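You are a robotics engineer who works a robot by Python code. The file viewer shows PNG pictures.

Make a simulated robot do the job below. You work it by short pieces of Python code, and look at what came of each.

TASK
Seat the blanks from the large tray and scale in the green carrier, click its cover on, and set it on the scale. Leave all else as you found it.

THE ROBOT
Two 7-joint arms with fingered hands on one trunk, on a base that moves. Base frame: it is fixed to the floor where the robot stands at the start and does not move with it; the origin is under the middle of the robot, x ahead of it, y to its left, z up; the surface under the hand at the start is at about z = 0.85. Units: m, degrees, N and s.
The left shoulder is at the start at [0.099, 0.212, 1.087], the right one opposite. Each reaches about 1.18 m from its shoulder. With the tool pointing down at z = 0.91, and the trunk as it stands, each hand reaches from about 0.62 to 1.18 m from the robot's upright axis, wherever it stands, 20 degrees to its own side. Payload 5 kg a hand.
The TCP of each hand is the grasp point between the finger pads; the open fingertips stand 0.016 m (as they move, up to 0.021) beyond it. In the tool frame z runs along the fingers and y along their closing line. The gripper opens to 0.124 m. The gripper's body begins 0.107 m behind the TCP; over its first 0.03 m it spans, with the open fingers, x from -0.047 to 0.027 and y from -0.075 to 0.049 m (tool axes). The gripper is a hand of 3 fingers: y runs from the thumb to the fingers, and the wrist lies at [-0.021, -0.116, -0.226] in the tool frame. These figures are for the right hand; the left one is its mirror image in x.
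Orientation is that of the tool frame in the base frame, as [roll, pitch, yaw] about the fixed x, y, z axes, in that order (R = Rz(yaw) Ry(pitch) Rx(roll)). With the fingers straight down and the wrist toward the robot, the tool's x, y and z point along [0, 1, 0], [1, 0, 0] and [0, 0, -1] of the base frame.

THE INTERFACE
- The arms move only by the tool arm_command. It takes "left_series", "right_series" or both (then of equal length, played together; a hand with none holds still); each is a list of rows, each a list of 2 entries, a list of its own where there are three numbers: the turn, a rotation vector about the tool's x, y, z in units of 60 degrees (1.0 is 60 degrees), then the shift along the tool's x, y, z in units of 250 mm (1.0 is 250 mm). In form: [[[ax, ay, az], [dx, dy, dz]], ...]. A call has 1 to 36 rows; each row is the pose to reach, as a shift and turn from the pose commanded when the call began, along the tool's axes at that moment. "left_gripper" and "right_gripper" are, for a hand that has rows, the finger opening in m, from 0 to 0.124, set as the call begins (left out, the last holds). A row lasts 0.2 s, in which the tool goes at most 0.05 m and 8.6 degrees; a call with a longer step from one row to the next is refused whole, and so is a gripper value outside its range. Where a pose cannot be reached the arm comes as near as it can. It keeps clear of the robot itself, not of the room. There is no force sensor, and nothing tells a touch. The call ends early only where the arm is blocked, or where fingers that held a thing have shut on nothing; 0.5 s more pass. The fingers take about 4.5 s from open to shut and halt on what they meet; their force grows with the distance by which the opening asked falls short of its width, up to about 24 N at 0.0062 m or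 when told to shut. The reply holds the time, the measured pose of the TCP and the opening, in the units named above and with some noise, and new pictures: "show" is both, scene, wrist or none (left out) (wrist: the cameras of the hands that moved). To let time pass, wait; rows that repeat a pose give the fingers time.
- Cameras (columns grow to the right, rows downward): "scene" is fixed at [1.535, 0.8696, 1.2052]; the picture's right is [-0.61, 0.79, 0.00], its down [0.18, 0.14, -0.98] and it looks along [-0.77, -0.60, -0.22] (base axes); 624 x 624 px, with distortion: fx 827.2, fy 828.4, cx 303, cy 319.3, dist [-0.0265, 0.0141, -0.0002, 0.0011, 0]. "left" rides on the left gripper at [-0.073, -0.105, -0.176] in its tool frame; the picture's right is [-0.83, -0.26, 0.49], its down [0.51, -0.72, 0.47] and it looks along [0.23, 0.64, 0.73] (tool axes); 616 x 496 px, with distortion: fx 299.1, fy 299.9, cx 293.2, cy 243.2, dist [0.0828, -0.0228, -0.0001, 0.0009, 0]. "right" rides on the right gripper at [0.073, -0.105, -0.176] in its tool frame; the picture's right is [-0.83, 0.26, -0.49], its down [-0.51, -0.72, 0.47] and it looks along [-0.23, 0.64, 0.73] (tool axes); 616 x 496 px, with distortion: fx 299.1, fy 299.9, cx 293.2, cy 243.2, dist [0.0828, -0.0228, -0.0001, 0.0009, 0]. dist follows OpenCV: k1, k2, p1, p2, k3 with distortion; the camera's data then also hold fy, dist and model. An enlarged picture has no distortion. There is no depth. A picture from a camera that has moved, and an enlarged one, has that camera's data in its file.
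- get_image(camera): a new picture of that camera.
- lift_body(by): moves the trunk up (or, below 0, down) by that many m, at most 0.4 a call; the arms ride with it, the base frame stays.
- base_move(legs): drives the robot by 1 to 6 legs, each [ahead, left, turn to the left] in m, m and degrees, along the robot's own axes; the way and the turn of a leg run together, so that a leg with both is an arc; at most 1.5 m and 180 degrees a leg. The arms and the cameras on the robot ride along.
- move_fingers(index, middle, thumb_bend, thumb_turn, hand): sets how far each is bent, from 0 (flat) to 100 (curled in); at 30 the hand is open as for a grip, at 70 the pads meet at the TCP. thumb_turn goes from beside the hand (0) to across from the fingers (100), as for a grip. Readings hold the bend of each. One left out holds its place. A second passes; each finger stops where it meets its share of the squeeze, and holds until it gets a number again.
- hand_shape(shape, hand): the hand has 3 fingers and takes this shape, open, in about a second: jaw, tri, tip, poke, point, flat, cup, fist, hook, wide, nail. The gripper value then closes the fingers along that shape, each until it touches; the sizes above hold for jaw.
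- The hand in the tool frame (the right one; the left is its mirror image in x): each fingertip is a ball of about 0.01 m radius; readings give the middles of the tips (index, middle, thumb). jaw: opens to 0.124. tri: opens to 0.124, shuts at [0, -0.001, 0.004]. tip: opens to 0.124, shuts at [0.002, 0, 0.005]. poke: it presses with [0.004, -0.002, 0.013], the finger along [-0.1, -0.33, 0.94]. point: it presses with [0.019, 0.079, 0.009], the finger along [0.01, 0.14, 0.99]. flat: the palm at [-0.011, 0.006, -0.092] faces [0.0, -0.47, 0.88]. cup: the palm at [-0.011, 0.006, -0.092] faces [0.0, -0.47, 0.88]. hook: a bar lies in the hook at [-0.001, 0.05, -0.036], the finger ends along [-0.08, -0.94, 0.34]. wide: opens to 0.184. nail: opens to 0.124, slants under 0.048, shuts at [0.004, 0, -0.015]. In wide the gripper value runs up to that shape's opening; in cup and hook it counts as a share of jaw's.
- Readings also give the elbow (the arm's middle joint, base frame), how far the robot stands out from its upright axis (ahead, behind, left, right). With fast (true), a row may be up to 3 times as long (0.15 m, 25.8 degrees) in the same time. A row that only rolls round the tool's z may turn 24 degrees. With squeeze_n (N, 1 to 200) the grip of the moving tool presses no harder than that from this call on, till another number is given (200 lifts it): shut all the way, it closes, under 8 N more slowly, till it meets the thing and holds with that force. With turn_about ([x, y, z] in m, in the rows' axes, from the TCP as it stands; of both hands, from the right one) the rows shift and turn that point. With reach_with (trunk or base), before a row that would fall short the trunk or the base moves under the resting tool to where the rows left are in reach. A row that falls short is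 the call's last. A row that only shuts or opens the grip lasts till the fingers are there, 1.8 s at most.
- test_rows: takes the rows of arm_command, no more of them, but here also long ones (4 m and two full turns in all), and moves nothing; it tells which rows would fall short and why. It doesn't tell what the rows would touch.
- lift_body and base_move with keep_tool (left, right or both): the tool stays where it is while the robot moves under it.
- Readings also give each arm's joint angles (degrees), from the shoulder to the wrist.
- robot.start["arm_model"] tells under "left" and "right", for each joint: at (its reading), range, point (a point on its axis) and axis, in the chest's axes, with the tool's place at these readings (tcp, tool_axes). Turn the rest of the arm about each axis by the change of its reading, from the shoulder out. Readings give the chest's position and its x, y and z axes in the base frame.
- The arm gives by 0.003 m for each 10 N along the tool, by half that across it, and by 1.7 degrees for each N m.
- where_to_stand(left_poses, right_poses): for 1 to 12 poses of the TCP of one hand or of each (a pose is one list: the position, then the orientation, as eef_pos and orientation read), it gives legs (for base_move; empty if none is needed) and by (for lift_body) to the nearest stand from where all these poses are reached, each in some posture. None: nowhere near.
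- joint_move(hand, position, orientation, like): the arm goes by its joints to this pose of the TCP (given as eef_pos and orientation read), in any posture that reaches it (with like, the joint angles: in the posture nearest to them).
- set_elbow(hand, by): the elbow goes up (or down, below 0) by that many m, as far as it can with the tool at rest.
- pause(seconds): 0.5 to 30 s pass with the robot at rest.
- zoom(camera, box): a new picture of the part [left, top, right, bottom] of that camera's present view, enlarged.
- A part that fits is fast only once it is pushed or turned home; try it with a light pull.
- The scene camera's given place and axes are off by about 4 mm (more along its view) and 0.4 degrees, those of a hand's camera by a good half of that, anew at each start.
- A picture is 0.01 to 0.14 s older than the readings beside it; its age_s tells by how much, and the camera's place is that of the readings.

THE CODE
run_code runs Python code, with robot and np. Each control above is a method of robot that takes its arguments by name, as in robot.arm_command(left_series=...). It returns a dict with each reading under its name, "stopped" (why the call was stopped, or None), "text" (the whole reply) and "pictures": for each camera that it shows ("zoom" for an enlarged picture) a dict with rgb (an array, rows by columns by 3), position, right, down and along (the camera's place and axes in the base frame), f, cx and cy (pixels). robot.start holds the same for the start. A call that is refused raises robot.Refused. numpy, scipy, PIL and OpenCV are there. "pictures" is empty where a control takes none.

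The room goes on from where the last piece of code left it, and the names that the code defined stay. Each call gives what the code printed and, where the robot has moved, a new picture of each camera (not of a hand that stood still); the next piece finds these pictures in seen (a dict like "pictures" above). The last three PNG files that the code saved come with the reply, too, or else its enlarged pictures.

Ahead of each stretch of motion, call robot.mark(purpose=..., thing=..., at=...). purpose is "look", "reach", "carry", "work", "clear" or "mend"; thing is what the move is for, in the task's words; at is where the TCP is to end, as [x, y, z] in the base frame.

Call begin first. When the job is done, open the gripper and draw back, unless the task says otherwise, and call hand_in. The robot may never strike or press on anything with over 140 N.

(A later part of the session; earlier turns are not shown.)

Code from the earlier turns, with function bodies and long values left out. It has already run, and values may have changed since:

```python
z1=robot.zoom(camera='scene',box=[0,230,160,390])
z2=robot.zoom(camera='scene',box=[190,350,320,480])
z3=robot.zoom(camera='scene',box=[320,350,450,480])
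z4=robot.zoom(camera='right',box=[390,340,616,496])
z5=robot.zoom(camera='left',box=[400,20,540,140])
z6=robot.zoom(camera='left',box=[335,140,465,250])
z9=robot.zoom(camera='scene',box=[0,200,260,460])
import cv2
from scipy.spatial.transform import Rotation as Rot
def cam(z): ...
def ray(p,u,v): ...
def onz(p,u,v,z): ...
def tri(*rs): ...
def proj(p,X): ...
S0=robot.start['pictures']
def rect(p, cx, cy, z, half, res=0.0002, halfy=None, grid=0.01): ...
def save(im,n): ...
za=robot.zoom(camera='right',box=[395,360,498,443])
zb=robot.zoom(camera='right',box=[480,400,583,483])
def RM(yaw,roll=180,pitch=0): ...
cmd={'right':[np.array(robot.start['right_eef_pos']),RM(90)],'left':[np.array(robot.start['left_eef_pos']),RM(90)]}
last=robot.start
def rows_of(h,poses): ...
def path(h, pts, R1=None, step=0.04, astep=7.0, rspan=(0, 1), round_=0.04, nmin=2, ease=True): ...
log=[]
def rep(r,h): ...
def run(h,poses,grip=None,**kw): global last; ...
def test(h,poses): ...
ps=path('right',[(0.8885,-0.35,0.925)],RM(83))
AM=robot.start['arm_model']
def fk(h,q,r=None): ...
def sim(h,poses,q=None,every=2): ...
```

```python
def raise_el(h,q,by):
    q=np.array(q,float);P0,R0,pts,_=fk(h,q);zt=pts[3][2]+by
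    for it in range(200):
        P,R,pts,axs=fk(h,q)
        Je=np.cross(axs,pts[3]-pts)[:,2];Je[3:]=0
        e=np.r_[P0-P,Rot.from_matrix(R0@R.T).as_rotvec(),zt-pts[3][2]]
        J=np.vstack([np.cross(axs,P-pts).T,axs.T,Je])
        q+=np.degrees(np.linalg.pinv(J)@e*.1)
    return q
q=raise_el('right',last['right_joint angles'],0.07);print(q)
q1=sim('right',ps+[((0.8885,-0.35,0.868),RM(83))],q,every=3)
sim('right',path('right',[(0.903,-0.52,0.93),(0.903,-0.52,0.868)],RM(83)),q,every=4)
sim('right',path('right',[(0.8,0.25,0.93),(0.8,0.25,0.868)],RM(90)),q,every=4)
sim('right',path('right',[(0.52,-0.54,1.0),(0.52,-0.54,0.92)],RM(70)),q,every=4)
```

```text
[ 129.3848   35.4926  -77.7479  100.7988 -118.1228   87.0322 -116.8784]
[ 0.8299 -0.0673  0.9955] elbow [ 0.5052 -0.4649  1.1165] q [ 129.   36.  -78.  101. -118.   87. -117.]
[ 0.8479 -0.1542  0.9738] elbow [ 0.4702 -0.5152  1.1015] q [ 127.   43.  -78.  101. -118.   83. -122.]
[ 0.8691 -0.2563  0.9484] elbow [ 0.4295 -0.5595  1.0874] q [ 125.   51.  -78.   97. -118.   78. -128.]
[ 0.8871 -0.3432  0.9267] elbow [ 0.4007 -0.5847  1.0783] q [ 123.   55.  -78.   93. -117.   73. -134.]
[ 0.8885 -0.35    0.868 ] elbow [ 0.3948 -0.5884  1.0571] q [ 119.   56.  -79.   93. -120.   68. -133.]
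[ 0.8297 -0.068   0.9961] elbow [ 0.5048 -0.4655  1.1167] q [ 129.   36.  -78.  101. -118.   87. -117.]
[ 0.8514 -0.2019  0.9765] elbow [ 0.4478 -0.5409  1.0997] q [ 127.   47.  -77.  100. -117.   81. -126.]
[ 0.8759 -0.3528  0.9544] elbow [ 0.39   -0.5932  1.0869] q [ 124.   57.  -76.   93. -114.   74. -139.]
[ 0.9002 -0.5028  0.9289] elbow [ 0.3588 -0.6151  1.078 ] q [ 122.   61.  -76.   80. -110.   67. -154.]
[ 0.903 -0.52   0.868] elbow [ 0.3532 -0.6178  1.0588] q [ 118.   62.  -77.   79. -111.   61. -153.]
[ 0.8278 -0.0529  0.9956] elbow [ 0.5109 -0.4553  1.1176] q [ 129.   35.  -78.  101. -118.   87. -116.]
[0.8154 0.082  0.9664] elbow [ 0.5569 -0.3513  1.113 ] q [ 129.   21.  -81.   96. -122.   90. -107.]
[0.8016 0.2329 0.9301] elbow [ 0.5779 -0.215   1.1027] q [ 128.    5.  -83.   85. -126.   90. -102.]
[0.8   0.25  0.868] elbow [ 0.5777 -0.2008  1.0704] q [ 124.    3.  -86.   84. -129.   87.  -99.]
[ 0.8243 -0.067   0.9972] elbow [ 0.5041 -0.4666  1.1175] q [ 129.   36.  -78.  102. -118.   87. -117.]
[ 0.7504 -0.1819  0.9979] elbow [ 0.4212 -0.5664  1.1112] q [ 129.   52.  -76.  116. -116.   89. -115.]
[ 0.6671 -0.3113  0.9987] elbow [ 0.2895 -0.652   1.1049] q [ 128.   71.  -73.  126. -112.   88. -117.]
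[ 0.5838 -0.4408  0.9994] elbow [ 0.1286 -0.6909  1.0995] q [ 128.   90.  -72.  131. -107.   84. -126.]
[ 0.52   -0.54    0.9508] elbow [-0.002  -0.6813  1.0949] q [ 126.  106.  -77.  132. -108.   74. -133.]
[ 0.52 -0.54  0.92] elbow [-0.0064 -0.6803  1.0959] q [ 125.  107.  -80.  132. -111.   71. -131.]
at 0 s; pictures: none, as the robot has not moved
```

```python
robot.mark(purpose='reach',thing='blank on the large tray',at=[0.8885,-0.35,0.87])
r=robot.set_elbow(hand='right',by=0.06);rep(r,'right')
r=robot.hand_shape(shape='nail',hand='right');rep(r,'right');last=r
r=run('right',path('right',[(0.8885,-0.35,0.915)],RM(83),step=0.03),grip=0.030)
print(r['text'])
```

```text
t 1.2 stopped None | pos [0.8285, -0.0607, 0.997] cmd [ 0.8285 -0.0605  0.9972] ori [180.0, 0.1, 89.9] w 0.1236
  tips [[0.0092, 0.0706, 0.0038], [-0.0158, 0.0727, 0.0053], [0.0002, -0.0724, 0.0012]] bend [30.0, 30.0, 30.0, 97.0] 
  q [128.5, 35.3, -76.4, 100.8, -118.8, 87.9, -117.4] elbow [0.5081, -0.4619, 1.1103] chest [0.0836, -0.0004, 1.0989] base [-0.0018, 0.0024, -0.0]
t 2.1 stopped None | pos [0.8284, -0.0606, 0.9972] cmd [ 0.8285 -0.0605  0.9972] ori [179.9, 0.1, 89.9] w 0.1161
  tips [[-0.0002, 0.0709, 0.0021], [-0.0129, -0.004, -0.0547], [0.0002, -0.0724, 0.0012]] bend [31.0, 92.0, 30.0, 97.0] 
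  q [128.4, 35.3, -76.4, 100.8, -118.8, 87.9, -117.4] elbow [0.5081, -0.4619, 1.1103] chest [0.0836, -0.0003, 1.0989] base [-0.0018, 0.0024, -0.0]
t 5.5 stopped None | pos [0.8888, -0.3511, 0.9147] cmd [ 0.8885 -0.35    0.915 ] ori [-179.9, -0.2, 83.1] w 0.0308
  tips [[0.0046, 0.0252, -0.015], [-0.0132, -0.004, -0.0564], [0.0024, -0.0259, -0.0167]] bend [71.0, 93.0, 50.0, 100.0] 
  q [120.5, 55.3, -75.5, 91.8, -118.2, 72.7, -135.5] elbow [0.3969, -0.5837, 1.0658] chest [0.0823, 0.001, 1.0983] base [-0.0018, 0.0024, -0.0]
t: 5.5
left_eef_pos: [0.5648, 0.4663, 0.9815]
left_orientation: [-180.0, 0.0, 90.0]
left_grip_width: 0.1235
left_shape: jaw
left_bend: [30.0, 30.0, 30.0, 97.0]
left_fingertips: [[-0.0089, 0.0714, 0.0042], [0.0161, 0.0715, 0.0054], [0.0004, -0.073, 0.0023]]
left_joint angles: [44.9, 66.8, 24.6, 129.0, 70.7, -98.5, 27.1]
left_elbow: [0.1603, 0.6561, 0.9215]
right_eef_pos: [0.8888, -0.3511, 0.9147]
right_orientation: [-179.9, -0.2, 83.1]
right_grip_width: 0.0308
right_shape: nail
right_bend: [71.0, 93.0, 50.0, 100.0]
right_fingertips: [[0.0046, 0.0252, -0.015], [-0.0132, -0.004, -0.0564], [0.0024, -0.0259, -0.0167]]
right_joint angles: [120.5, 55.3, -75.5, 91.8, -118.2, 72.7, -135.5]
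right_elbow: [0.3969, -0.5837, 1.0658]
right joints allow a turn about the tool's z of: [150.0, -20.0]
trunk travel left (down, up): [-0.276, 0.288]
robot x, y, heading: [-0.0018, 0.0024, -0.0]
stands out: [0.969, 0.297, 0.75, 0.672]
chest position: [0.0823, 0.001, 1.0983]
chest axes: [[0.8081, 0.0, -0.5891], [0.0, 1.0, 0.0], [0.5891, 0.0, 0.8081]]
at 5 s; pictures: scene, right
```

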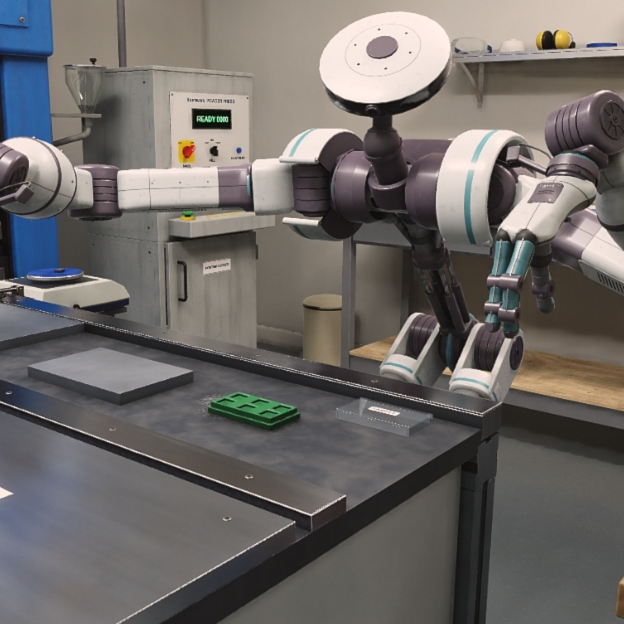

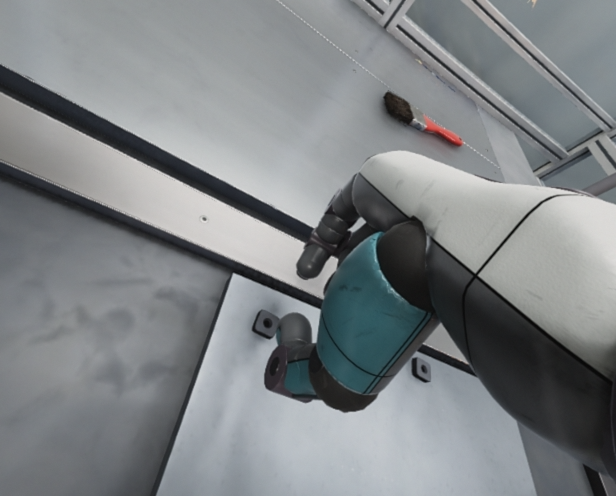

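```python
S1=dict(seen)
a1=robot.zoom(camera='right',box=[225,240,355,345])
a2=robot.zoom(camera='right',box=[370,330,473,413])
a3=robot.zoom(camera='scene',box=[0,230,135,365])
print({k:v for k,v in cam(a1).items() if k!='rgb'})
print({k:v for k,v in S1['right'].items() if k!='rgb'})
```

```text
{'position': array([ 0.7952, -0.2669,  1.0925]), 'right': array([ 0.1611, -0.8561,  0.4912]), 'down': array([-0.7784, -0.4161, -0.4701]), 'along': array([ 0.6068, -0.3066, -0.7334]), 'f': 1422.8, 'cx': 323.1, 'cy': 18.4, 'age_s': 0.042}
{'position': array([ 0.7952, -0.2669,  1.0925]), 'right': array([ 0.1611, -0.8561,  0.4912]), 'down': array([-0.7784, -0.4161, -0.4701]), 'along': array([ 0.6068, -0.3066, -0.7334]), 'f': 299.1, 'cx': 293.2, 'cy': 243.2, 'fy': 299.9, 'dist': array([ 0.0828, -0.0228, -0.0001,  0.0009,  0.    ]), 'model': 'radial', 'age_s': 0.042}
at 5 s; pictures: 024_zoom.png, 025_zoom.png, 026_zoom.png
```

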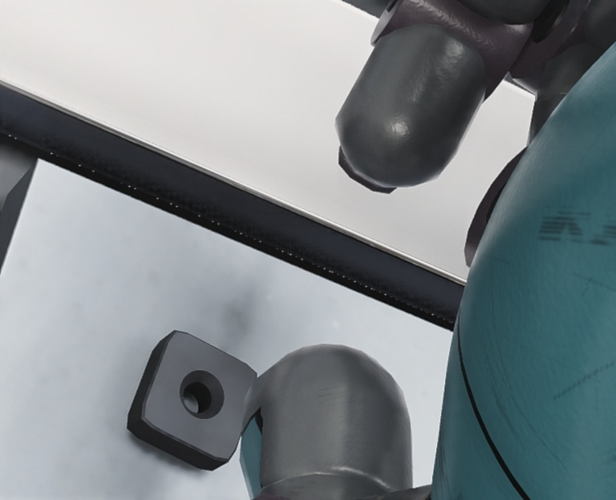

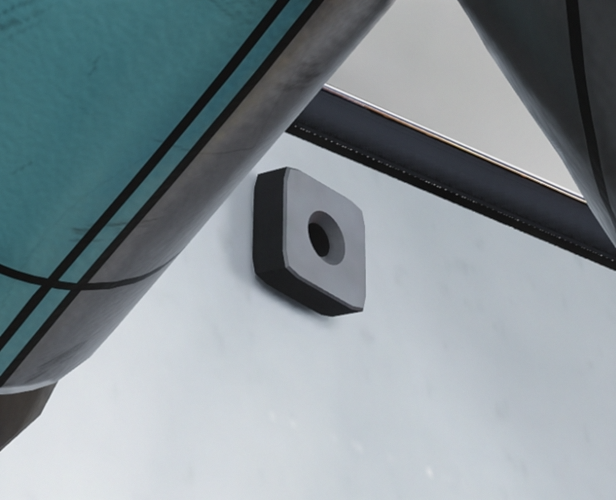

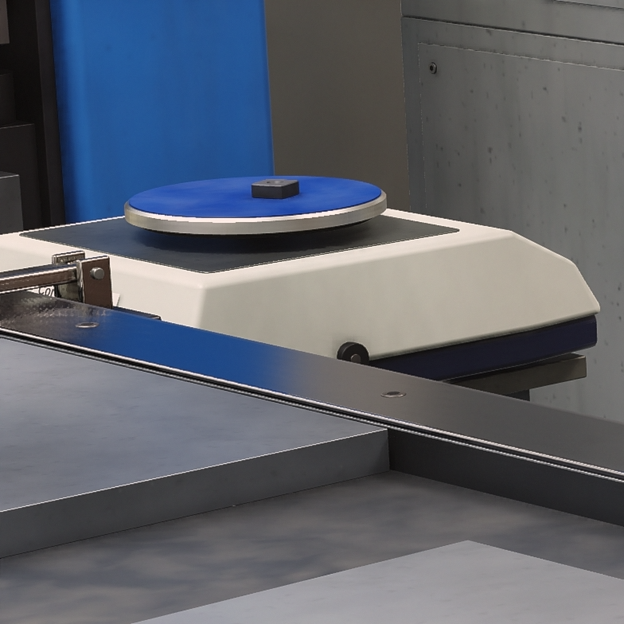

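```python
print(tri(ray(z4,151,214),ray(a1,202,394)))
print(tri(ray(z4,386,314),ray(a2,326,238)))
print(tri(ray(z4,78,114),ray(a1,38,158)))
def tips(r,h):
    R=Rot.from_euler('xyz',r[h+'_orientation'],degrees=True);return np.array(r[h+'_eef_pos'])+R.apply(r[h+'_fingertips'])
T=tips(last,'right');print(T,proj(a1,T))
im=cv2.resize(cam(a1)['rgb'].copy(),None,fx=2,fy=2,interpolation=cv2.INTER_CUBIC)
for X,(u,v) in zip(T,proj(a1,T)):
    d=np.linalg.norm(X-cam(a1)['position']);cv2.circle(im,(int(2*u+.5),int(2*v+.5)),int(2*0.01/d*cam(a1)['f']),(255,255,0),1)
save(im,'r1.png')
save(np.hstack([rect(a1,0.8885,-0.346,0.879,0.025,0.0001),rect(a2,0.903,-0.516,0.879,0.025,0.0001)]),'r2.png')
R1_=last
```

```text
(array([ 0.8895, -0.3497,  0.8757]), [0.0007768462549849612, 0.0007768462549850104])
(array([ 0.9036, -0.5206,  0.8765]), [0.0008124034965904242, 0.0008124034965899943])
(array([ 0.9233, -0.312 ,  0.8674]), [0.0003546537445325436, 0.0003546537445324119])
[[ 0.9144 -0.3496  0.9297]
 [ 0.8833 -0.3639  0.9711]
 [ 0.8634 -0.3457  0.9315]] [[388.854  137.5842]
 [633.7262 256.8468]
 [317.7803 447.6003]]
at 5 s; pictures: r1.png, r2.png
```

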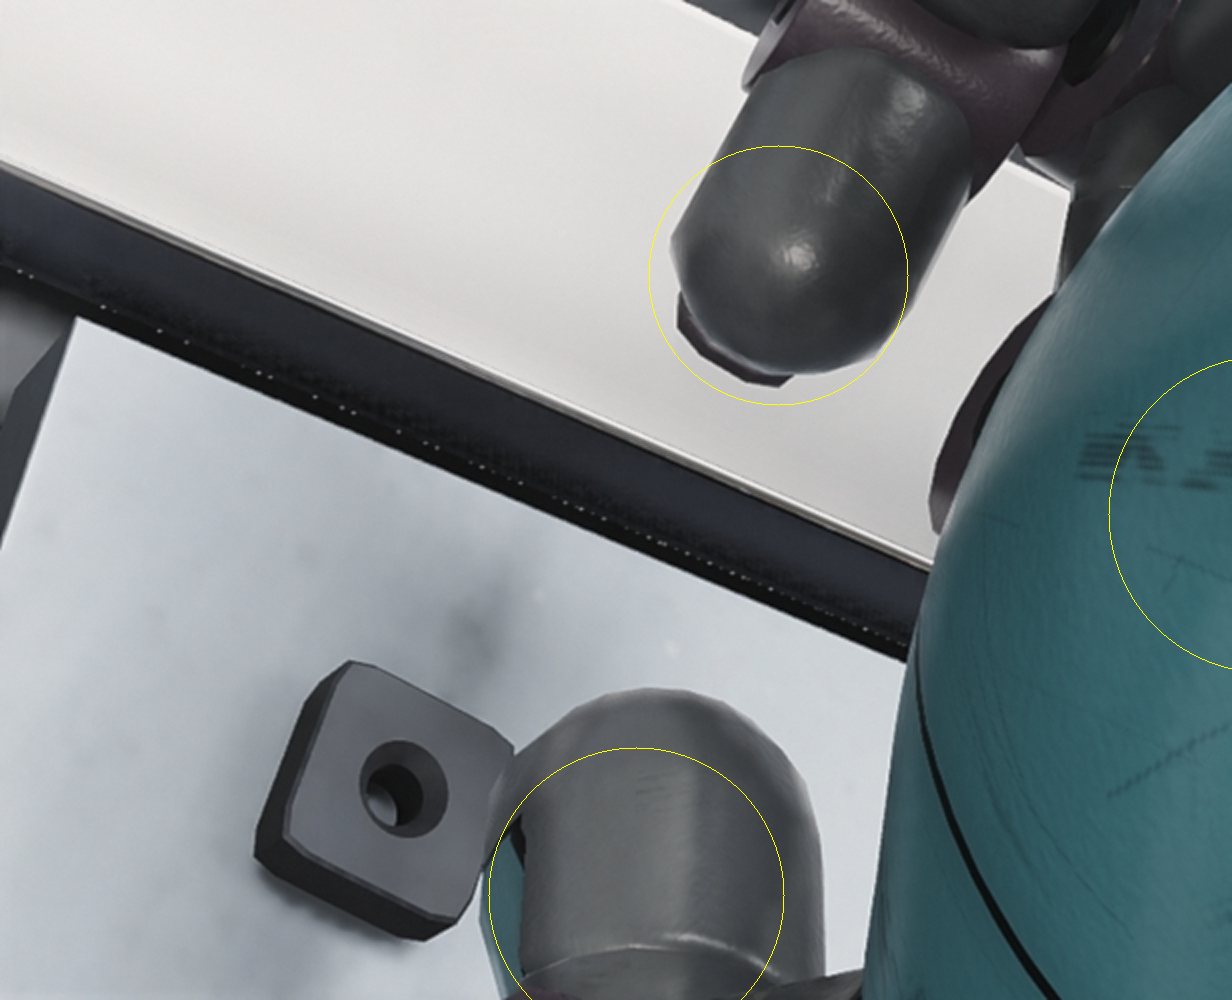

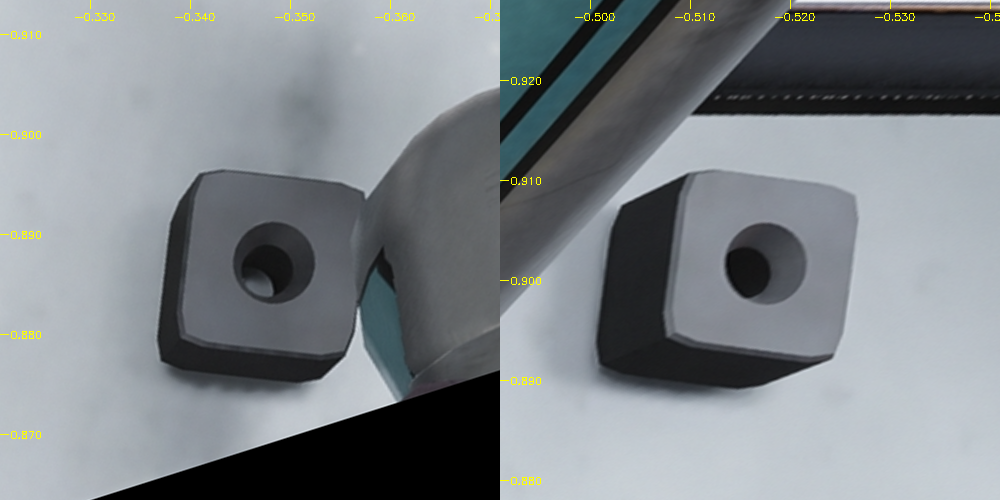

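```python
def zoom_at(c,u,v,w=104):
    W,H=(624,624) if c=='scene' else (616,496)
    h=int(round(w*H/W));l=int(np.clip(u-w/2,0,W-w));t=int(np.clip(v-h/2,0,H-h))
    return cam(robot.zoom(camera=c,box=[l,t,l+w,t+h]))
def crop(p,u,v,half,k,label=''):
    p=cam(p);M=np.array([[1/k,0,u-half],[0,1/k,v-half]],float);n=int(2*half*k)
    im=cv2.warpAffine(np.ascontiguousarray(p['rgb']).astype('u1'),M,(n,n),flags=cv2.INTER_CUBIC|cv2.WARP_INVERSE_MAP)
    c=n//2
    for a,b in (((c,0),(c,12)),((c,n-12),(c,n)),((0,c),(12,c)),((n-12,c),(n,c)),((c-2,c),(c+2,c)),((c,c-2),(c,c+2))): cv2.line(im,a,b,(255,0,0),1)
    cv2.putText(im,label,(2,12),0,.4,(255,255,0),1);return im
def mont(ims,n):
    ims=list(ims)
    while len(ims)%n: ims.append(np.zeros_like(ims[0]))
    return np.vstack([np.hstack(ims[i:i+n]) for i in range(0,len(ims),n)])
feat=[]
for c,lst in (('scene',[(9,392),(112,429),(248,477),(374,382),(227,518)]),('left',[(498,203),(317,101),(436,11)]),('right',[(203,218)])):
    for u,v in lst:
        full=S1[c] if c in S1 else S0[c]
        z=zoom_at(c,u,v);o,d=ray(full,u,v);uv=proj(z,np.array(z['position'])+d)[0]
        feat.append((c,z,uv,40,2.5));print(len(feat)-1,c,onz(full,u,v,0.878))
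for u,v in [(113,157),(272,251)]:
    feat.append(('right',S0['right'],np.array([u,v],float),8,12.5));print(len(feat)-1,onz(S0['right'],u,v,0.878))
save(mont([crop(z,*uv,h,k,str(i)) for i,(c,z,uv,h,k) in enumerate(feat)],4),'r1.png')
```

```text
0 scene [ 0.9641 -0.0533  0.878 ]
1 scene [0.9704 0.1592 0.878 ]
2 scene [0.9756 0.3685 0.878 ]
3 scene [0.6377 0.2947 0.878 ]
4 scene [1.0526 0.4122 0.878 ]
5 left [0.6167 0.2855 0.878 ]
6 left [0.9442 0.3582 0.878 ]
7 left [0.9438 0.155  0.878 ]
8 right [ 0.9542 -0.2709  0.878 ]
9 [0.9539 0.1435 0.878 ]
10 [ 0.9543 -0.059   0.878 ]
at 5 s; pictures: r1.png
```

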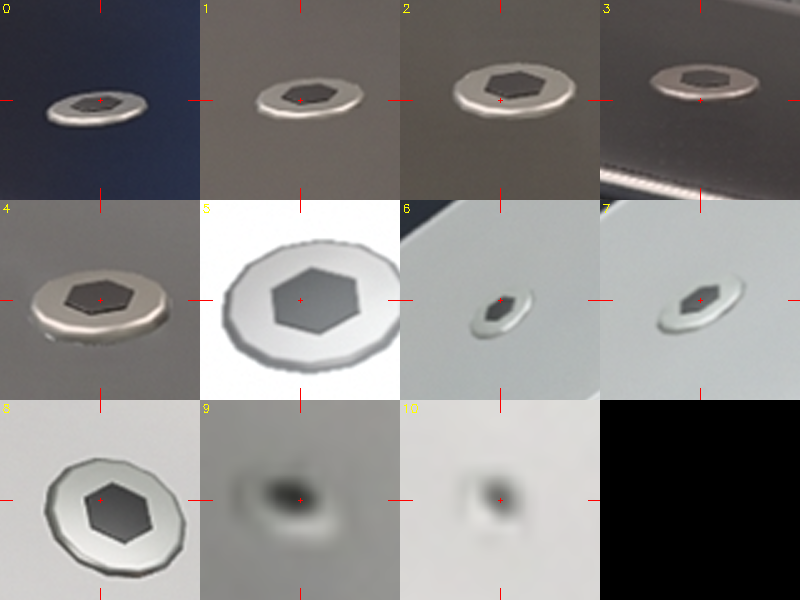

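```python
TL=tips(last,'left')
ft=[]
for c in ('scene','left'):
    full=S1[c] if c in S1 else S0[c]
    for i in range(3):
        u,v=proj(full,TL[i])[0];z=zoom_at(c,u,v);ft.append((c,z,proj(z,TL[i])[0],i))
ims=[]
for c,z,uv,i in ft:
    d=np.linalg.norm(TL[i]-z['position']);rp=0.01/d*z['f'];h=rp*2;k=200/h
    im=crop(z,*uv,h,k,'%s %d k=%.3f'%(c,i,k));im=cv2.resize(im,(400,400))
    # true outline of a 10 mm ball
    n=(TL[i]-z['position'])/d;e1=np.cross(n,[0,0,1]);e1/=np.linalg.norm(e1);e2=np.cross(n,e1)
    C=proj(z,np.array([TL[i]+0.01*(np.cos(t)*e1+np.sin(t)*e2) for t in np.linspace(0,6.283,60)]))
    cv2.polylines(im,[((C-uv)*k+200).round().astype('i4')],True,(255,255,0),1);ims.append(im)
save(mont(ims,3),'r1.png')
```

```text
at 5 s; pictures: r1.png
```

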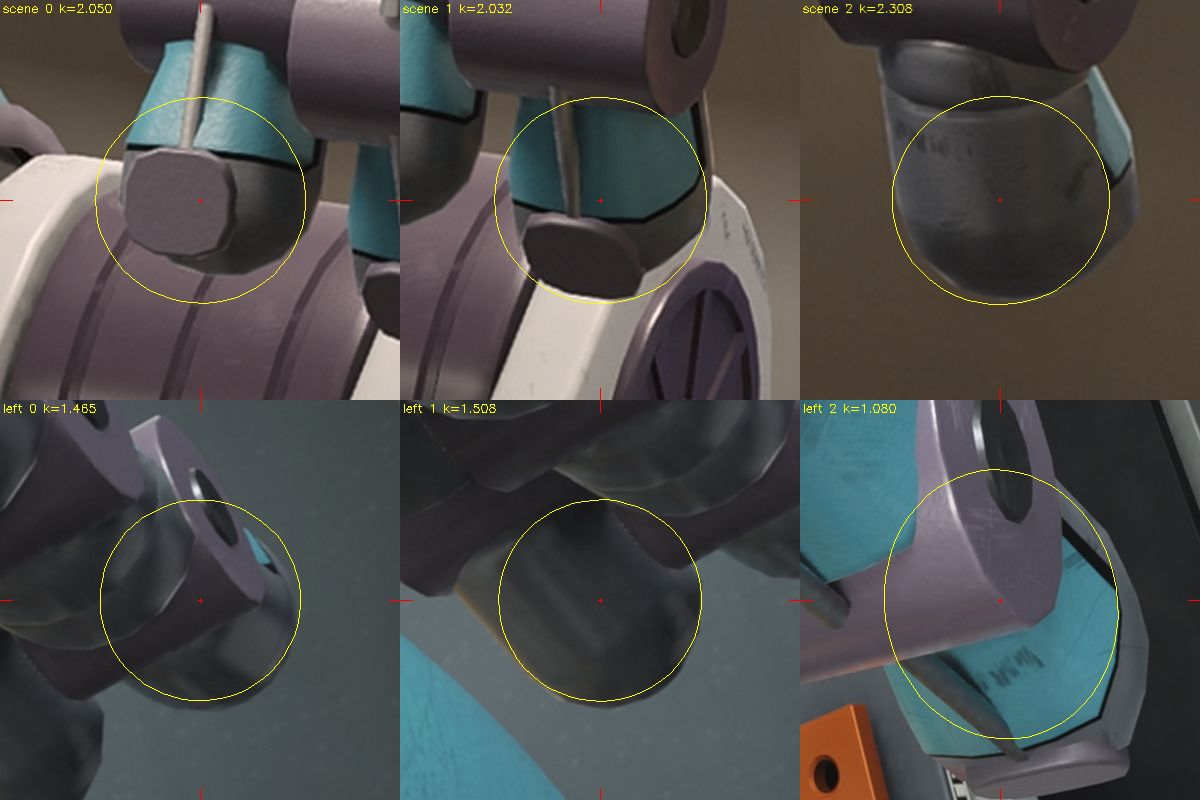

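```python
from scipy.optimize import least_squares
OBS=[];KNOWN={}
def geo(p): return {k:v for k,v in cam(p).items() if k!='rgb'}
def ob(c,p,name,u,v,s=0.0003):
    p=cam(p);o,d=ray(p,u,v);A=np.stack([p['right'],p['down'],p['along']],1)
    OBS.append((c,np.array(o),A,A.T@d,name,s))
offs={0:(-4,4,'s3'),1:(9,-6,'s2'),2:(14,-15,'s1'),3:(5,-21,'n1'),5:(16,0,'n1'),6:(1,8,'s1'),7:(0,-1,'s2'),9:(-7,-3,'s2'),10:(-1,-2,'s3')}
for i,(du,dv,n) in offs.items():
    c,z,uv,h,k=feat[i];ob(c,z,n,uv[0]+du/k,uv[1]+dv/k,0.0003 if i<9 else 0.0005)
for (c,z,uv,i),(du,dv,k,s) in zip(ft,[(22,-24,2.05,.0007),(11,-14,2.03,.0007),(18,-18,2.31,.0007),(0,14,1.465,.001),(0,12,1.5,.001),(18,25,1.08,.0015)]):
    KNOWN['L%d'%i]=TL[i];ob(c,z,'L%d'%i,uv[0]+du/k,uv[1]+dv/k,s)
KNOWN['Ri1']=T[0];KNOWN['Rt1']=T[2]
ob('right',a1,'Ri1',396,127,.0006);ob('right',a1,'Rt1',329,425.5,.0007)
for k,a,b in [('cFR',(100,247),(391,130)),('cFL',(386,326),(83,338)),('cNL',(514,275),(173,413)),('cNR',(233,200),(517,192))]:
    ob('scene',z2,k,*a,.0004);ob('left',z5,k,*b,.0004)
for k,a,b in [('vFR',(77,281),(410,76)),('vFL',(425,369),(66,293)),('vNL',(541,307),(153,435)),('vNR',(195,227),(542,205))]:
    ob('scene',z3,k,*a,.0005);ob('left',z6,k,*b,.0005)
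for k,a,b in [('t1',(288,463),(150,262)),('t2',(465,409),(39,408))]:
    ob('scene',z9,k,*a,.0005);ob('right',S0['right'],k,*b,.001)
ob('right',z4,'b1',151,214,.0005);ob('right',a1,'b1',202,394)
ob('right',z4,'b2',386,314,.0005);ob('right',a2,'b2',326,238)
ob('right',z4,'T1',78,114,.0006);ob('right',a1,'T1',38,158)
CN=['scene','left','right'];CAL={c:np.zeros(6) for c in CN}
DIST=[]
def BA(verbose=True):
    names=sorted({o[4] for o in OBS}-set(KNOWN))
    X0=[tri(*[(o[1],o[2]@o[3]) for o in OBS if o[4]==n])[0] for n in names]
    def res(x):
        E={c:x[6*i:6*i+6] for i,c in enumerate(CN)};RR={c:Rot.from_rotvec(E[c][3:]).as_matrix() for c in CN}
        P=dict(KNOWN);P.update({n:x[18+3*i:21+3*i] for i,n in enumerate(names)})
        out=[]
        for c,o,A,d,n,s in OBS:
            out.append(np.cross(P[n]-(o+A@E[c][:3]),A@RR[c]@d)/s)
        for c in CN:
            sg=np.r_[.003,.003,.005,[np.radians(.3)]*3]*(1 if c=='scene' else .6);out.append(E[c]/sg)
        for f in DIST: out.append(np.atleast_1d(f(P)))
        return np.concatenate(out)
    s=least_squares(res,np.r_[np.zeros(18),np.ravel(X0)],x_scale=0.001)
    for i,c in enumerate(CN): CAL[c]=s.x[6*i:6*i+6];print(c,CAL[c][:3]*1000,np.degrees(CAL[c][3:]))
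    cov=np.linalg.inv(s.jac.T@s.jac);sd=np.sqrt(np.diag(cov))
    P={n:s.x[18+3*i:21+3*i] for i,n in enumerate(names)}
    if verbose:
        for i,n in enumerate(names): print(n,P[n],(sd[18+3*i:21+3*i]*1000).round(1))
    rr=np.linalg.norm(s.fun[:3*len(OBS)].reshape(-1,3),axis=1)
    print('res',[(o[0][0],o[4],round(float(x),1)) for o,x in zip(OBS,rr) if x>1.3])
    return P
def fix(c,p):
    p=dict(cam(p));A=np.stack([p['right'],p['down'],p['along']],1);E=CAL[c]
    p['position']=np.array(p['position'])+A@E[:3];B=A@Rot.from_rotvec(E[3:]).as_matrix()
    p['right'],p['down'],p['along']=B.T;return p
DIST.append(lambda P:np.array([P['b1'][2]-P['b2'][2],P['b1'][2]-P['T1'][2]-0.007,P['t1'][2]-P['t2'][2],P['s1'][2]-P['s2'][2],P['s1'][2]-P['s3'][2],P['s1'][2]-P['n1'][2]]+[P[a+'FR'][2]-P[a+k][2] for a in 'cv' for k in('FL','NL','NR')])/0.0002)
P=BA()
```

```text
scene [ 1.9557 -3.7854  7.0048] [-0.3706 -0.109  -0.1706]
left [0.6259 0.326  1.594 ] [ 0.2657 -0.3056  0.2276]
right [-1.0952  1.2848 -2.5506] [-0.0521  0.0476  0.2407]
T1 [ 0.9196 -0.3107  0.869 ] [1.2 0.8 1.8]
b1 [ 0.886  -0.3487  0.876 ] [1.1 0.9 1.8]
b2 [ 0.8997 -0.5204  0.876 ] [1.2 1.5 1.8]
cFL [0.8139 0.2624 0.8674] [0.8 0.7 0.7]
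cFR [0.814  0.1634 0.8674] [0.9 0.8 0.6]
cNL [0.7631 0.2626 0.8673] [0.8 0.7 0.6]
cNR [0.7625 0.1638 0.8674] [0.8 0.8 0.7]
n1 [0.6211 0.2838 0.8707] [0.7 0.6 0.6]
s1 [0.9601 0.3576 0.8705] [1.1 0.7 0.7]
s2 [0.9587 0.1484 0.8704] [1.  0.9 0.7]
s3 [ 0.958  -0.0605  0.8705] [1.1 0.9 0.7]
t1 [0.8677 0.0515 0.8687] [1.1 1.  0.8]
t2 [0.7342 0.052  0.8686] [1.1 0.9 0.8]
vFL [0.7283 0.4024 0.8634] [0.8 0.6 0.6]
vFR [0.7289 0.2977 0.8634] [0.8 0.6 0.6]
vNL [0.6707 0.4019 0.8634] [0.8 0.6 0.6]
vNR [0.6719 0.2968 0.8634] [0.8 0.7 0.6]
res [('s', 'n1', 1.5)]
at 5 s; pictures: none, as the robot has not moved
```

```python
MID=np.array([0.0036,-0.0003,0])
def tcp_for(x,y,z,yaw,mid=None): return np.array([x,y,z])-RM(yaw).apply(MID if mid is None else mid)
def offs_(h='right'): return np.array(last[h+'_eef_pos'])-cmd[h][0]
print(offs_())
tgt=tcp_for(0.886,-0.3487,0.869,81)-offs_()
r=run('right',path('right',[tgt],RM(81),step=0.018))
b1=robot.zoom(camera='right',box=[235,245,365,350]);R2_=last
save(rect(fix('right',b1),0.886,-0.3487,0.876,0.04,0.0001),'r1.png')
save(cv2.resize(cam(b1)['rgb'],None,fx=1.6,fy=1.6,interpolation=cv2.INTER_CUBIC),'r2.png')
```

```text
[ 0.0003 -0.0011 -0.0003]
t 6.8 stopped None | pos [0.8857, -0.3529, 0.8698] cmd [ 0.8854 -0.3512  0.8693] ori [-179.8, 0.1, 81.0] w 0.0308
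  tips [[0.0046, 0.0252, -0.015], [-0.0132, -0.004, -0.0564], [0.0024, -0.0259, -0.0167]] bend [71.0, 93.0, 50.0, 100.0] 
  q [117.2, 55.7, -76.5, 92.9, -121.6, 70.7, -131.5] elbow [0.3924, -0.5897, 1.0502] chest [0.0822, 0.0011, 1.0983] base [-0.0018, 0.0024, -0.0]
at 7 s; pictures: scene, right, r1.png, r2.png
```

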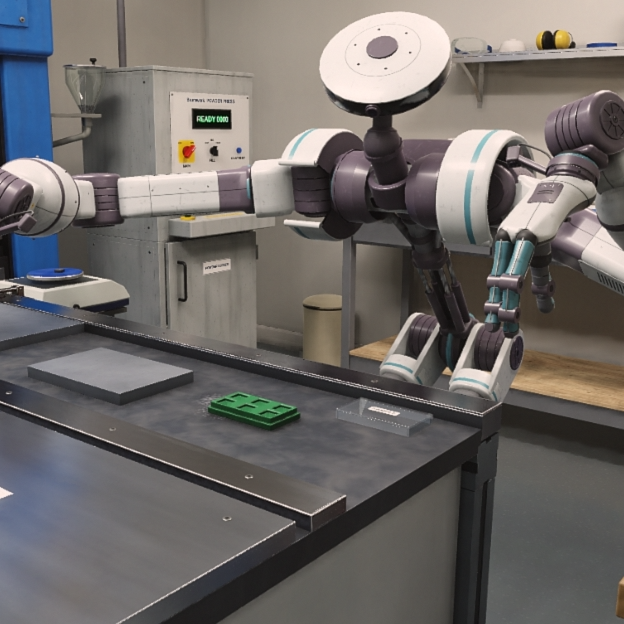

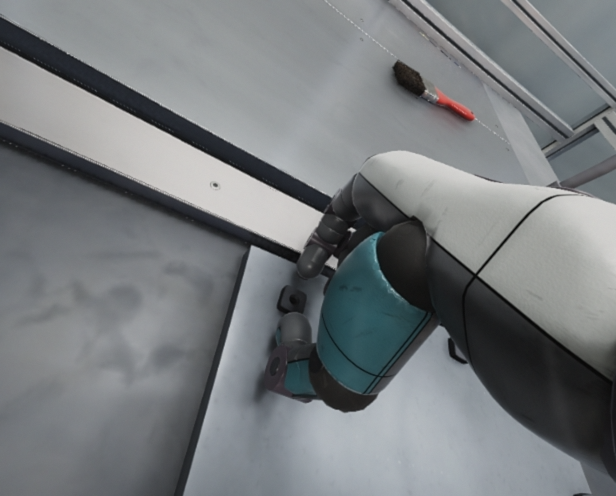

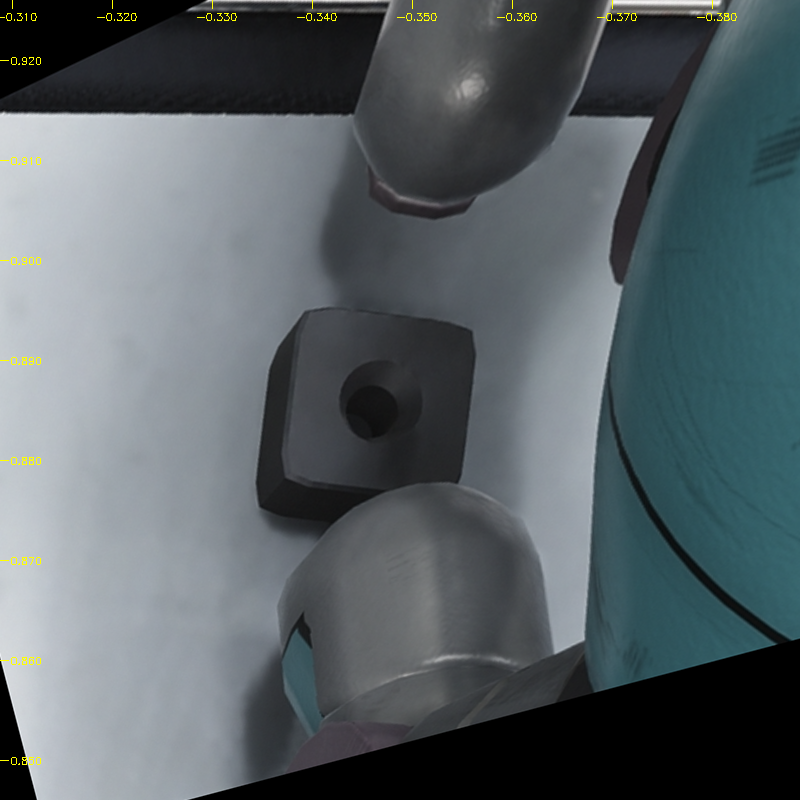

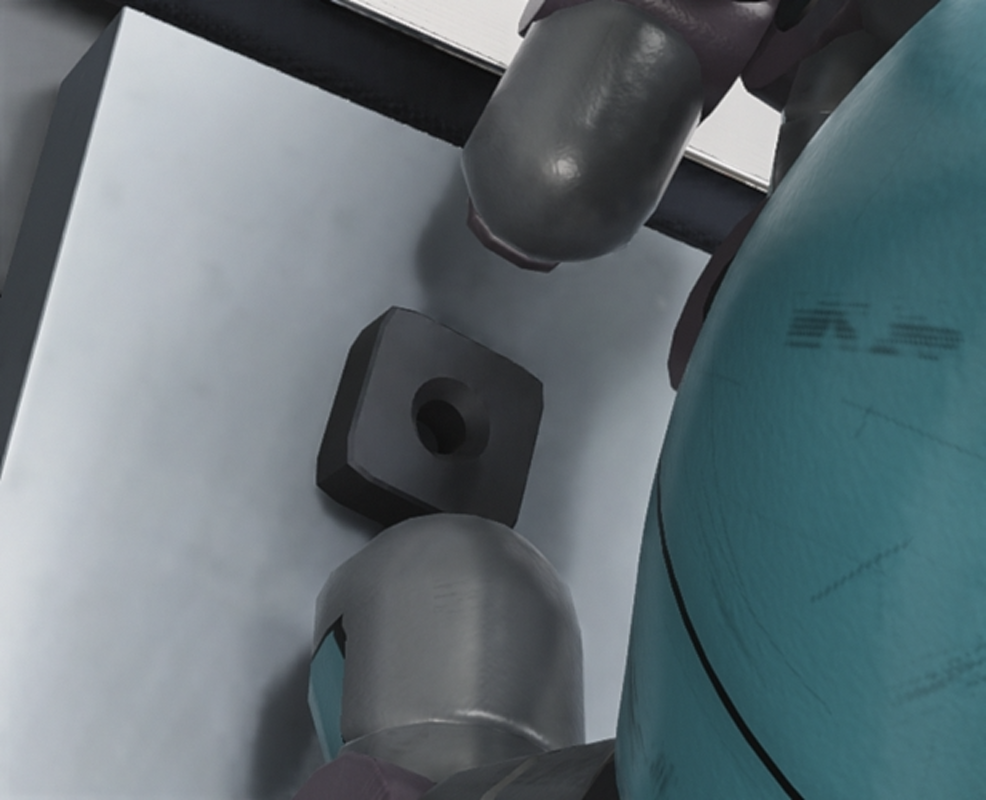

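```python
for i in range(3):
    g=robot.get_image(camera='right');print(g['text'],geo(g))
print(geo(b1))
print(g.keys())
for nm,(pa,ua),(pb,ub) in [('b1',(a1,(202,394)),(b1,(451/1.6,416/1.6))),('T1',(a1,(38,158)),(b1,(124/1.6,7/1.6)))]:
    print(nm,tri(ray(fix('right',pa),*ua),ray(fix('right',pb),*ub)))
    print(onz(fix('right',pa),*ua,0.876 if nm=='b1' else .869),onz(fix('right',pb),*ub,0.876 if nm=='b1' else .869))
zz=zoom_at('right',215,185)
c,z,uv,h,k=feat[8];s4a=(z,(uv[0]+18/k,uv[1]+13/k))
X=onz(fix('right',z),*s4a[1],0.8705);print(X)
save(np.hstack([rect(fix('right',z),X[0],X[1],X[2],0.015,0.0001),rect(fix('right',zz),X[0],X[1],X[2],0.015,0.0001)]),'r1.png')
```

```text
taken {'position': array([ 0.7955, -0.2632,  1.0471]), 'right': array([ 0.1291, -0.8615,  0.4909]), 'down': array([-0.7943, -0.3863, -0.4689]), 'along': array([ 0.5937, -0.3295, -0.7342]), 'f': 299.1, 'cx': 293.2, 'cy': 243.2, 'fy': 299.9, 'dist': array([ 0.0828, -0.0228, -0.0001,  0.0009,  0.    ]), 'model': 'radial', 'age_s': 0.045}
taken {'position': array([ 0.7955, -0.2632,  1.0471]), 'right': array([ 0.1291, -0.8615,  0.4909]), 'down': array([-0.7943, -0.3863, -0.4689]), 'along': array([ 0.5937, -0.3295, -0.7342]), 'f': 299.1, 'cx': 293.2, 'cy': 243.2, 'fy': 299.9, 'dist': array([ 0.0828, -0.0228, -0.0001,  0.0009,  0.    ]), 'model': 'radial', 'age_s': 0.045}
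taken {'position': array([ 0.7955, -0.2632,  1.0471]), 'right': array([ 0.1291, -0.8615,  0.4909]), 'down': array([-0.7943, -0.3863, -0.4689]), 'along': array([ 0.5937, -0.3295, -0.7342]), 'f': 299.1, 'cx': 293.2, 'cy': 243.2, 'fy': 299.9, 'dist': array([ 0.0828, -0.0228, -0.0001,  0.0009,  0.    ]), 'model': 'radial', 'age_s': 0.045}
{'position': array([ 0.7955, -0.2632,  1.0471]), 'right': array([ 0.1291, -0.8615,  0.4909]), 'down': array([-0.7943, -0.3863, -0.4689]), 'along': array([ 0.5937, -0.3295, -0.7342]), 'f': 1422.8, 'cx': 276.1, 'cy': -4.9, 'age_s': 0.045}
dict_keys(['stopped', 'text', 'taken', 'pictures'])
b1 (array([ 0.8895, -0.3508,  0.869 ]), [0.0007369680498583492, 0.0007369680498583507])
[ 0.8859 -0.3487  0.876 ] [ 0.8862 -0.3469  0.876 ]
T1 (array([ 0.9236, -0.3114,  0.8626]), [0.0006859944900251608, 0.0006859944900251384])
[ 0.9197 -0.3107  0.869 ] [ 0.9194 -0.3091  0.869 ]
[ 0.9575 -0.2713  0.8705]
at 7 s; pictures: r1.png
```

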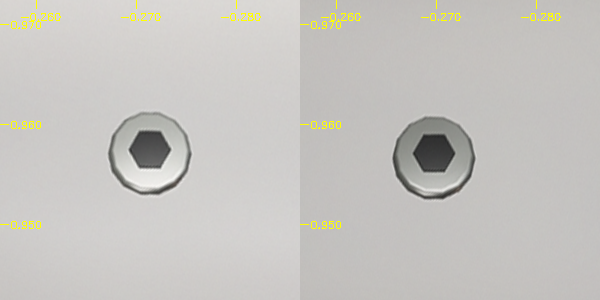

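```python
p=cmd['right'][0]
r=run('right',[(p+[0.0002,0.0018,-0.0015],RM(81)),(p+[0.0002,0.002,-0.0035],RM(81)),(p+[0.0002,0.002,-0.0048],RM(81))])
b2=robot.zoom(camera='right',box=[235,245,365,350])
save(rect(fix('right',b2),0.886,-0.3487,0.876,0.04,0.0001),'r1.png')
print(tips(last,'right'))
```

```text
t 7.6 stopped None | pos [0.886, -0.3511, 0.8641] cmd [ 0.8856 -0.3492  0.8645] ori [-179.8, 0.1, 81.0] w 0.0308
  tips [[0.0046, 0.0252, -0.015], [-0.0132, -0.004, -0.0564], [0.0024, -0.0259, -0.0167]] bend [71.0, 93.0, 50.0, 100.0] 
  q [116.8, 55.6, -76.6, 93.1, -122.0, 70.5, -131.1] elbow [0.3932, -0.584, 1.0475] chest [0.0824, 0.0009, 1.0983] base [-0.0018, 0.0024, -0.0]
[[ 0.9117 -0.3505  0.879 ]
 [ 0.8802 -0.3634  0.9205]
 [ 0.8609 -0.3447  0.8809]]
at 8 s; pictures: scene, right, r1.png
```

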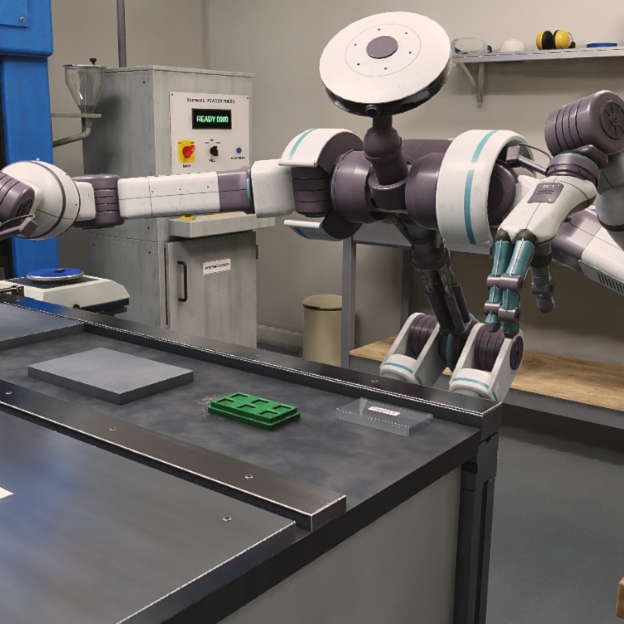

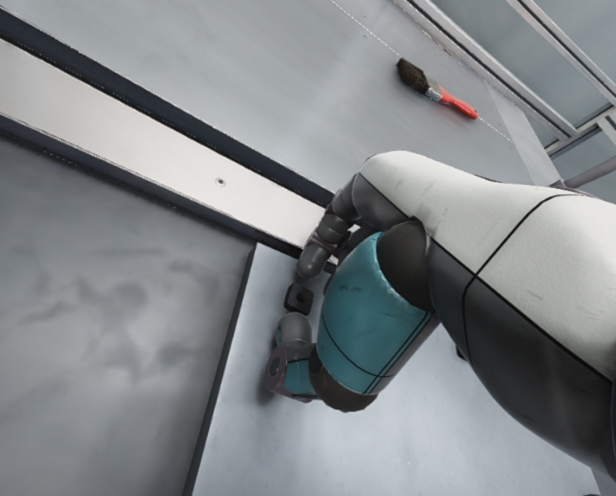

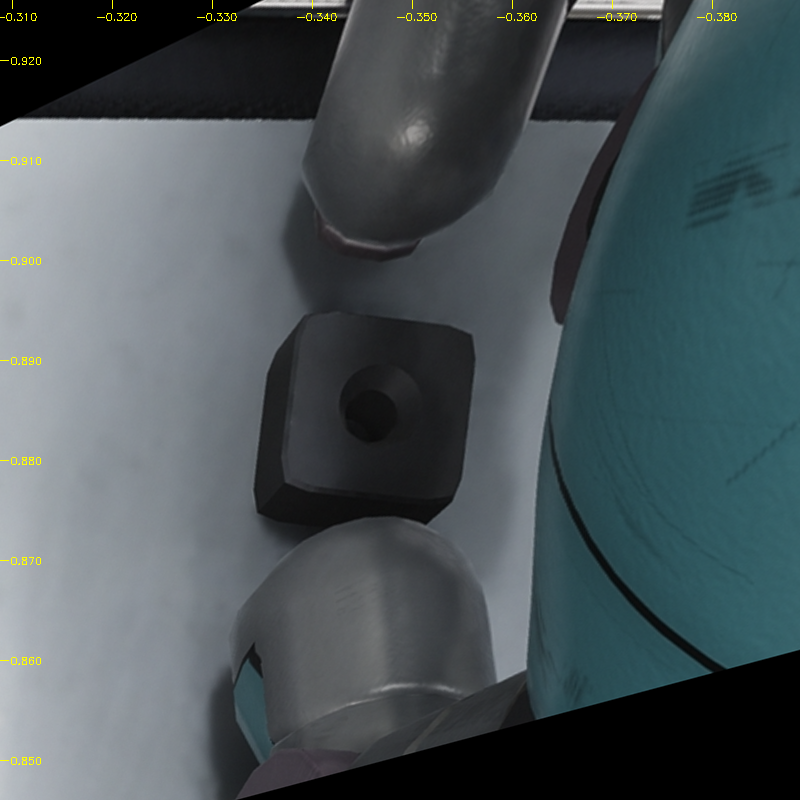

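```python
p=cmd['right'][0]
r=run('right',[(p+[-0.0003,0.0003,-0.0015],RM(81))])
b3=robot.zoom(camera='right',box=[235,245,365,350])
save(rect(fix('right',b3),0.886,-0.3487,0.876,0.04,0.0001),'r1.png')
print(tips(last,'right'))
```

```text
t 8.2 stopped None | pos [0.8864, -0.3493, 0.8645] cmd [ 0.8853 -0.3489  0.863 ] ori [-179.8, 0.1, 81.0] w 0.0308
  tips [[0.0046, 0.0252, -0.015], [-0.0132, -0.004, -0.0564], [0.0024, -0.0259, -0.0167]] bend [71.0, 93.0, 50.0, 100.0] 
  q [117.3, 55.7, -77.4, 93.2, -121.9, 70.1, -130.7] elbow [0.3975, -0.5908, 1.0503] chest [0.0822, 0.001, 1.0986] base [-0.0018, 0.0024, -0.0]
[[ 0.9121 -0.3487  0.8794]
 [ 0.8806 -0.3616  0.9209]
 [ 0.8613 -0.3429  0.8813]]
at 8 s; pictures: scene, r1.png
```

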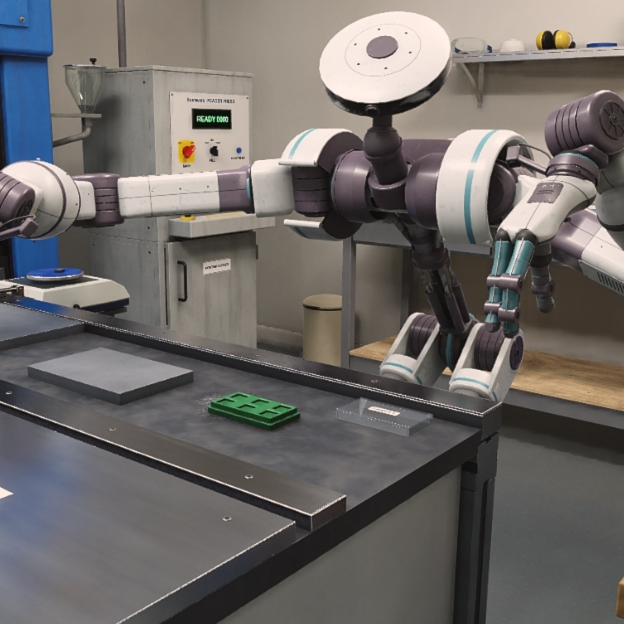

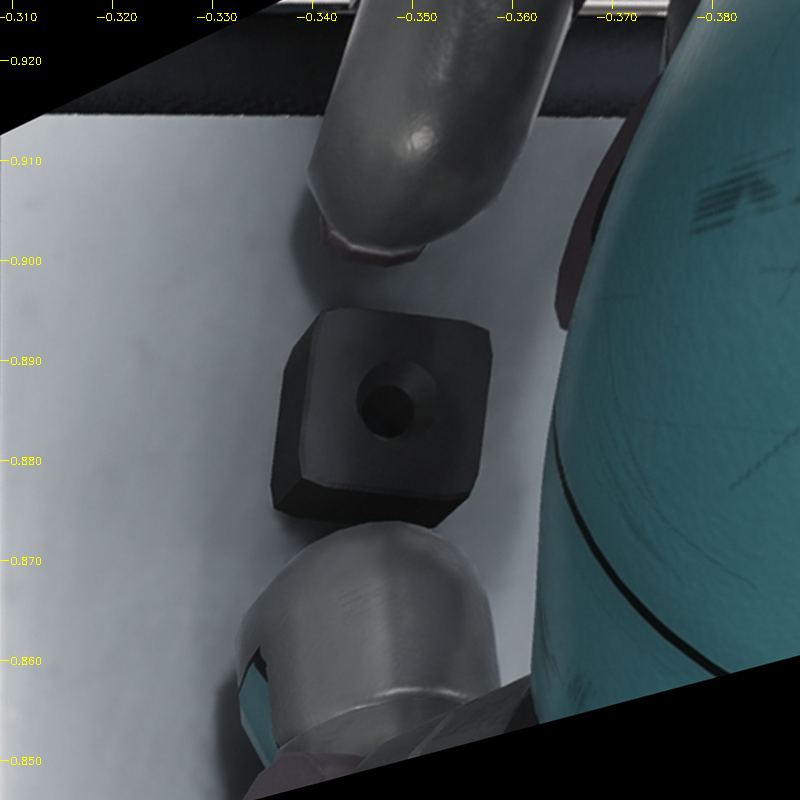

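```python
pics=[a1,b1,b2,b3]
for p,(h,cp,cR,r) in zip(pics,log):
    p=cam(p);A=np.stack([p['right'],p['down'],p['along']])
    Rr=Rot.from_euler('xyz',r['right_orientation'],degrees=True)
    print('vs cmd',cR.inv().apply(p['position']-cp),'vs read',Rr.inv().apply(p['position']-np.array(r['right_eef_pos'])),cR.inv().apply(A).ravel())
p=S0['right'];print(RM(90).inv().apply(p['position']-np.array(robot.start['right_eef_pos'])),RM(90).inv().apply(np.stack([p['right'],p['down'],p['along']])).ravel())
p=S0['left'];print(RM(90).inv().apply(p['position']-np.array(robot.start['left_eef_pos'])),RM(90).inv().apply(np.stack([p['right'],p['down'],p['along']])).ravel())
for (h,cp,cR,r) in log: print('fk-cmd',fk('right',r['right_joint angles'],r)[0]-cp,'read-cmd',np.array(r['right_eef_pos'])-cp)
```

```text
vs cmd [ 0.0711 -0.1027 -0.1775] vs read [ 0.073  -0.1033 -0.1774] [-0.8301  0.2642 -0.4912 -0.5079 -0.7219  0.4701 -0.2304  0.6396  0.7334]
vs cmd [ 0.0729 -0.1026 -0.1778] vs read [ 0.0742 -0.1037 -0.1771] [-0.8307  0.2623 -0.4909 -0.5058 -0.7241  0.4689 -0.2326  0.6379  0.7342]
vs cmd [ 0.0729 -0.104  -0.177 ] vs read [ 0.0744 -0.1053 -0.1772] [-0.8302  0.2635 -0.4912 -0.5074 -0.7221  0.4702 -0.2309  0.6396  0.7333]
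vs cmd [ 0.0719 -0.1038 -0.1778] vs read [ 0.0718 -0.1055 -0.1761] [-0.8307  0.2623 -0.4911 -0.5064 -0.7222  0.471  -0.231   0.64    0.7328]
[ 0.0725 -0.1038 -0.1768] [-0.8288  0.263  -0.4939 -0.509  -0.7208  0.4704 -0.2323  0.6413  0.7313]
[-0.0734 -0.1055 -0.1755] [-0.8308 -0.2607  0.4917  0.5058 -0.7224  0.4716  0.2322  0.6404  0.7321]
fk-cmd [ 0.0017 -0.0009  0.0003] read-cmd [ 0.0003 -0.0011 -0.0003]
fk-cmd [ 0.0013 -0.0004 -0.0004] read-cmd [ 0.0003 -0.0017  0.0005]
fk-cmd [ 0.0006 -0.0001 -0.0013] read-cmd [ 0.0004 -0.0019 -0.0004]
fk-cmd [0.0008 0.0001 0.0004] read-cmd [ 0.0011 -0.0004  0.0015]
at 8 s; pictures: none, as the robot has not moved
```

```python
MA=np.array([[-0.8301,0.2631,-0.4917],[-0.5073,-0.7222,0.4701],[-0.2314,0.6397,0.7330]]).T
U,_,Vt=np.linalg.svd(MA);MA=U@Vt
MP=np.array([0.0723,-0.1034,-0.1774])
def bycmd(p,pose=None):
    cp,cR=pose or cmd['right'];p=dict(cam(p));p['position']=cp+cR.apply(MP);p['right'],p['down'],p['along']=(cR.as_matrix()@MA).T;return p
pc=[bycmd(p,(l[1],l[2])) for p,l in zip(pics,log)]
def gam(im,g=0.6): return (255*(im/255.)**g).astype('u1')
def cross(im):
    h,w=im.shape[:2];cv2.line(im,(w//2-6,h//2),(w//2+6,h//2),(255,0,0),1);cv2.line(im,(w//2,h//2-6),(w//2,h//2+6),(255,0,0),1);return im
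save(mont([cross(gam(rect(fix('right',p),0.886,-0.347,0.876,0.02,0.0001))) for p in pc],2),'r1.png')
```

```text
at 8 s; pictures: r1.png
```

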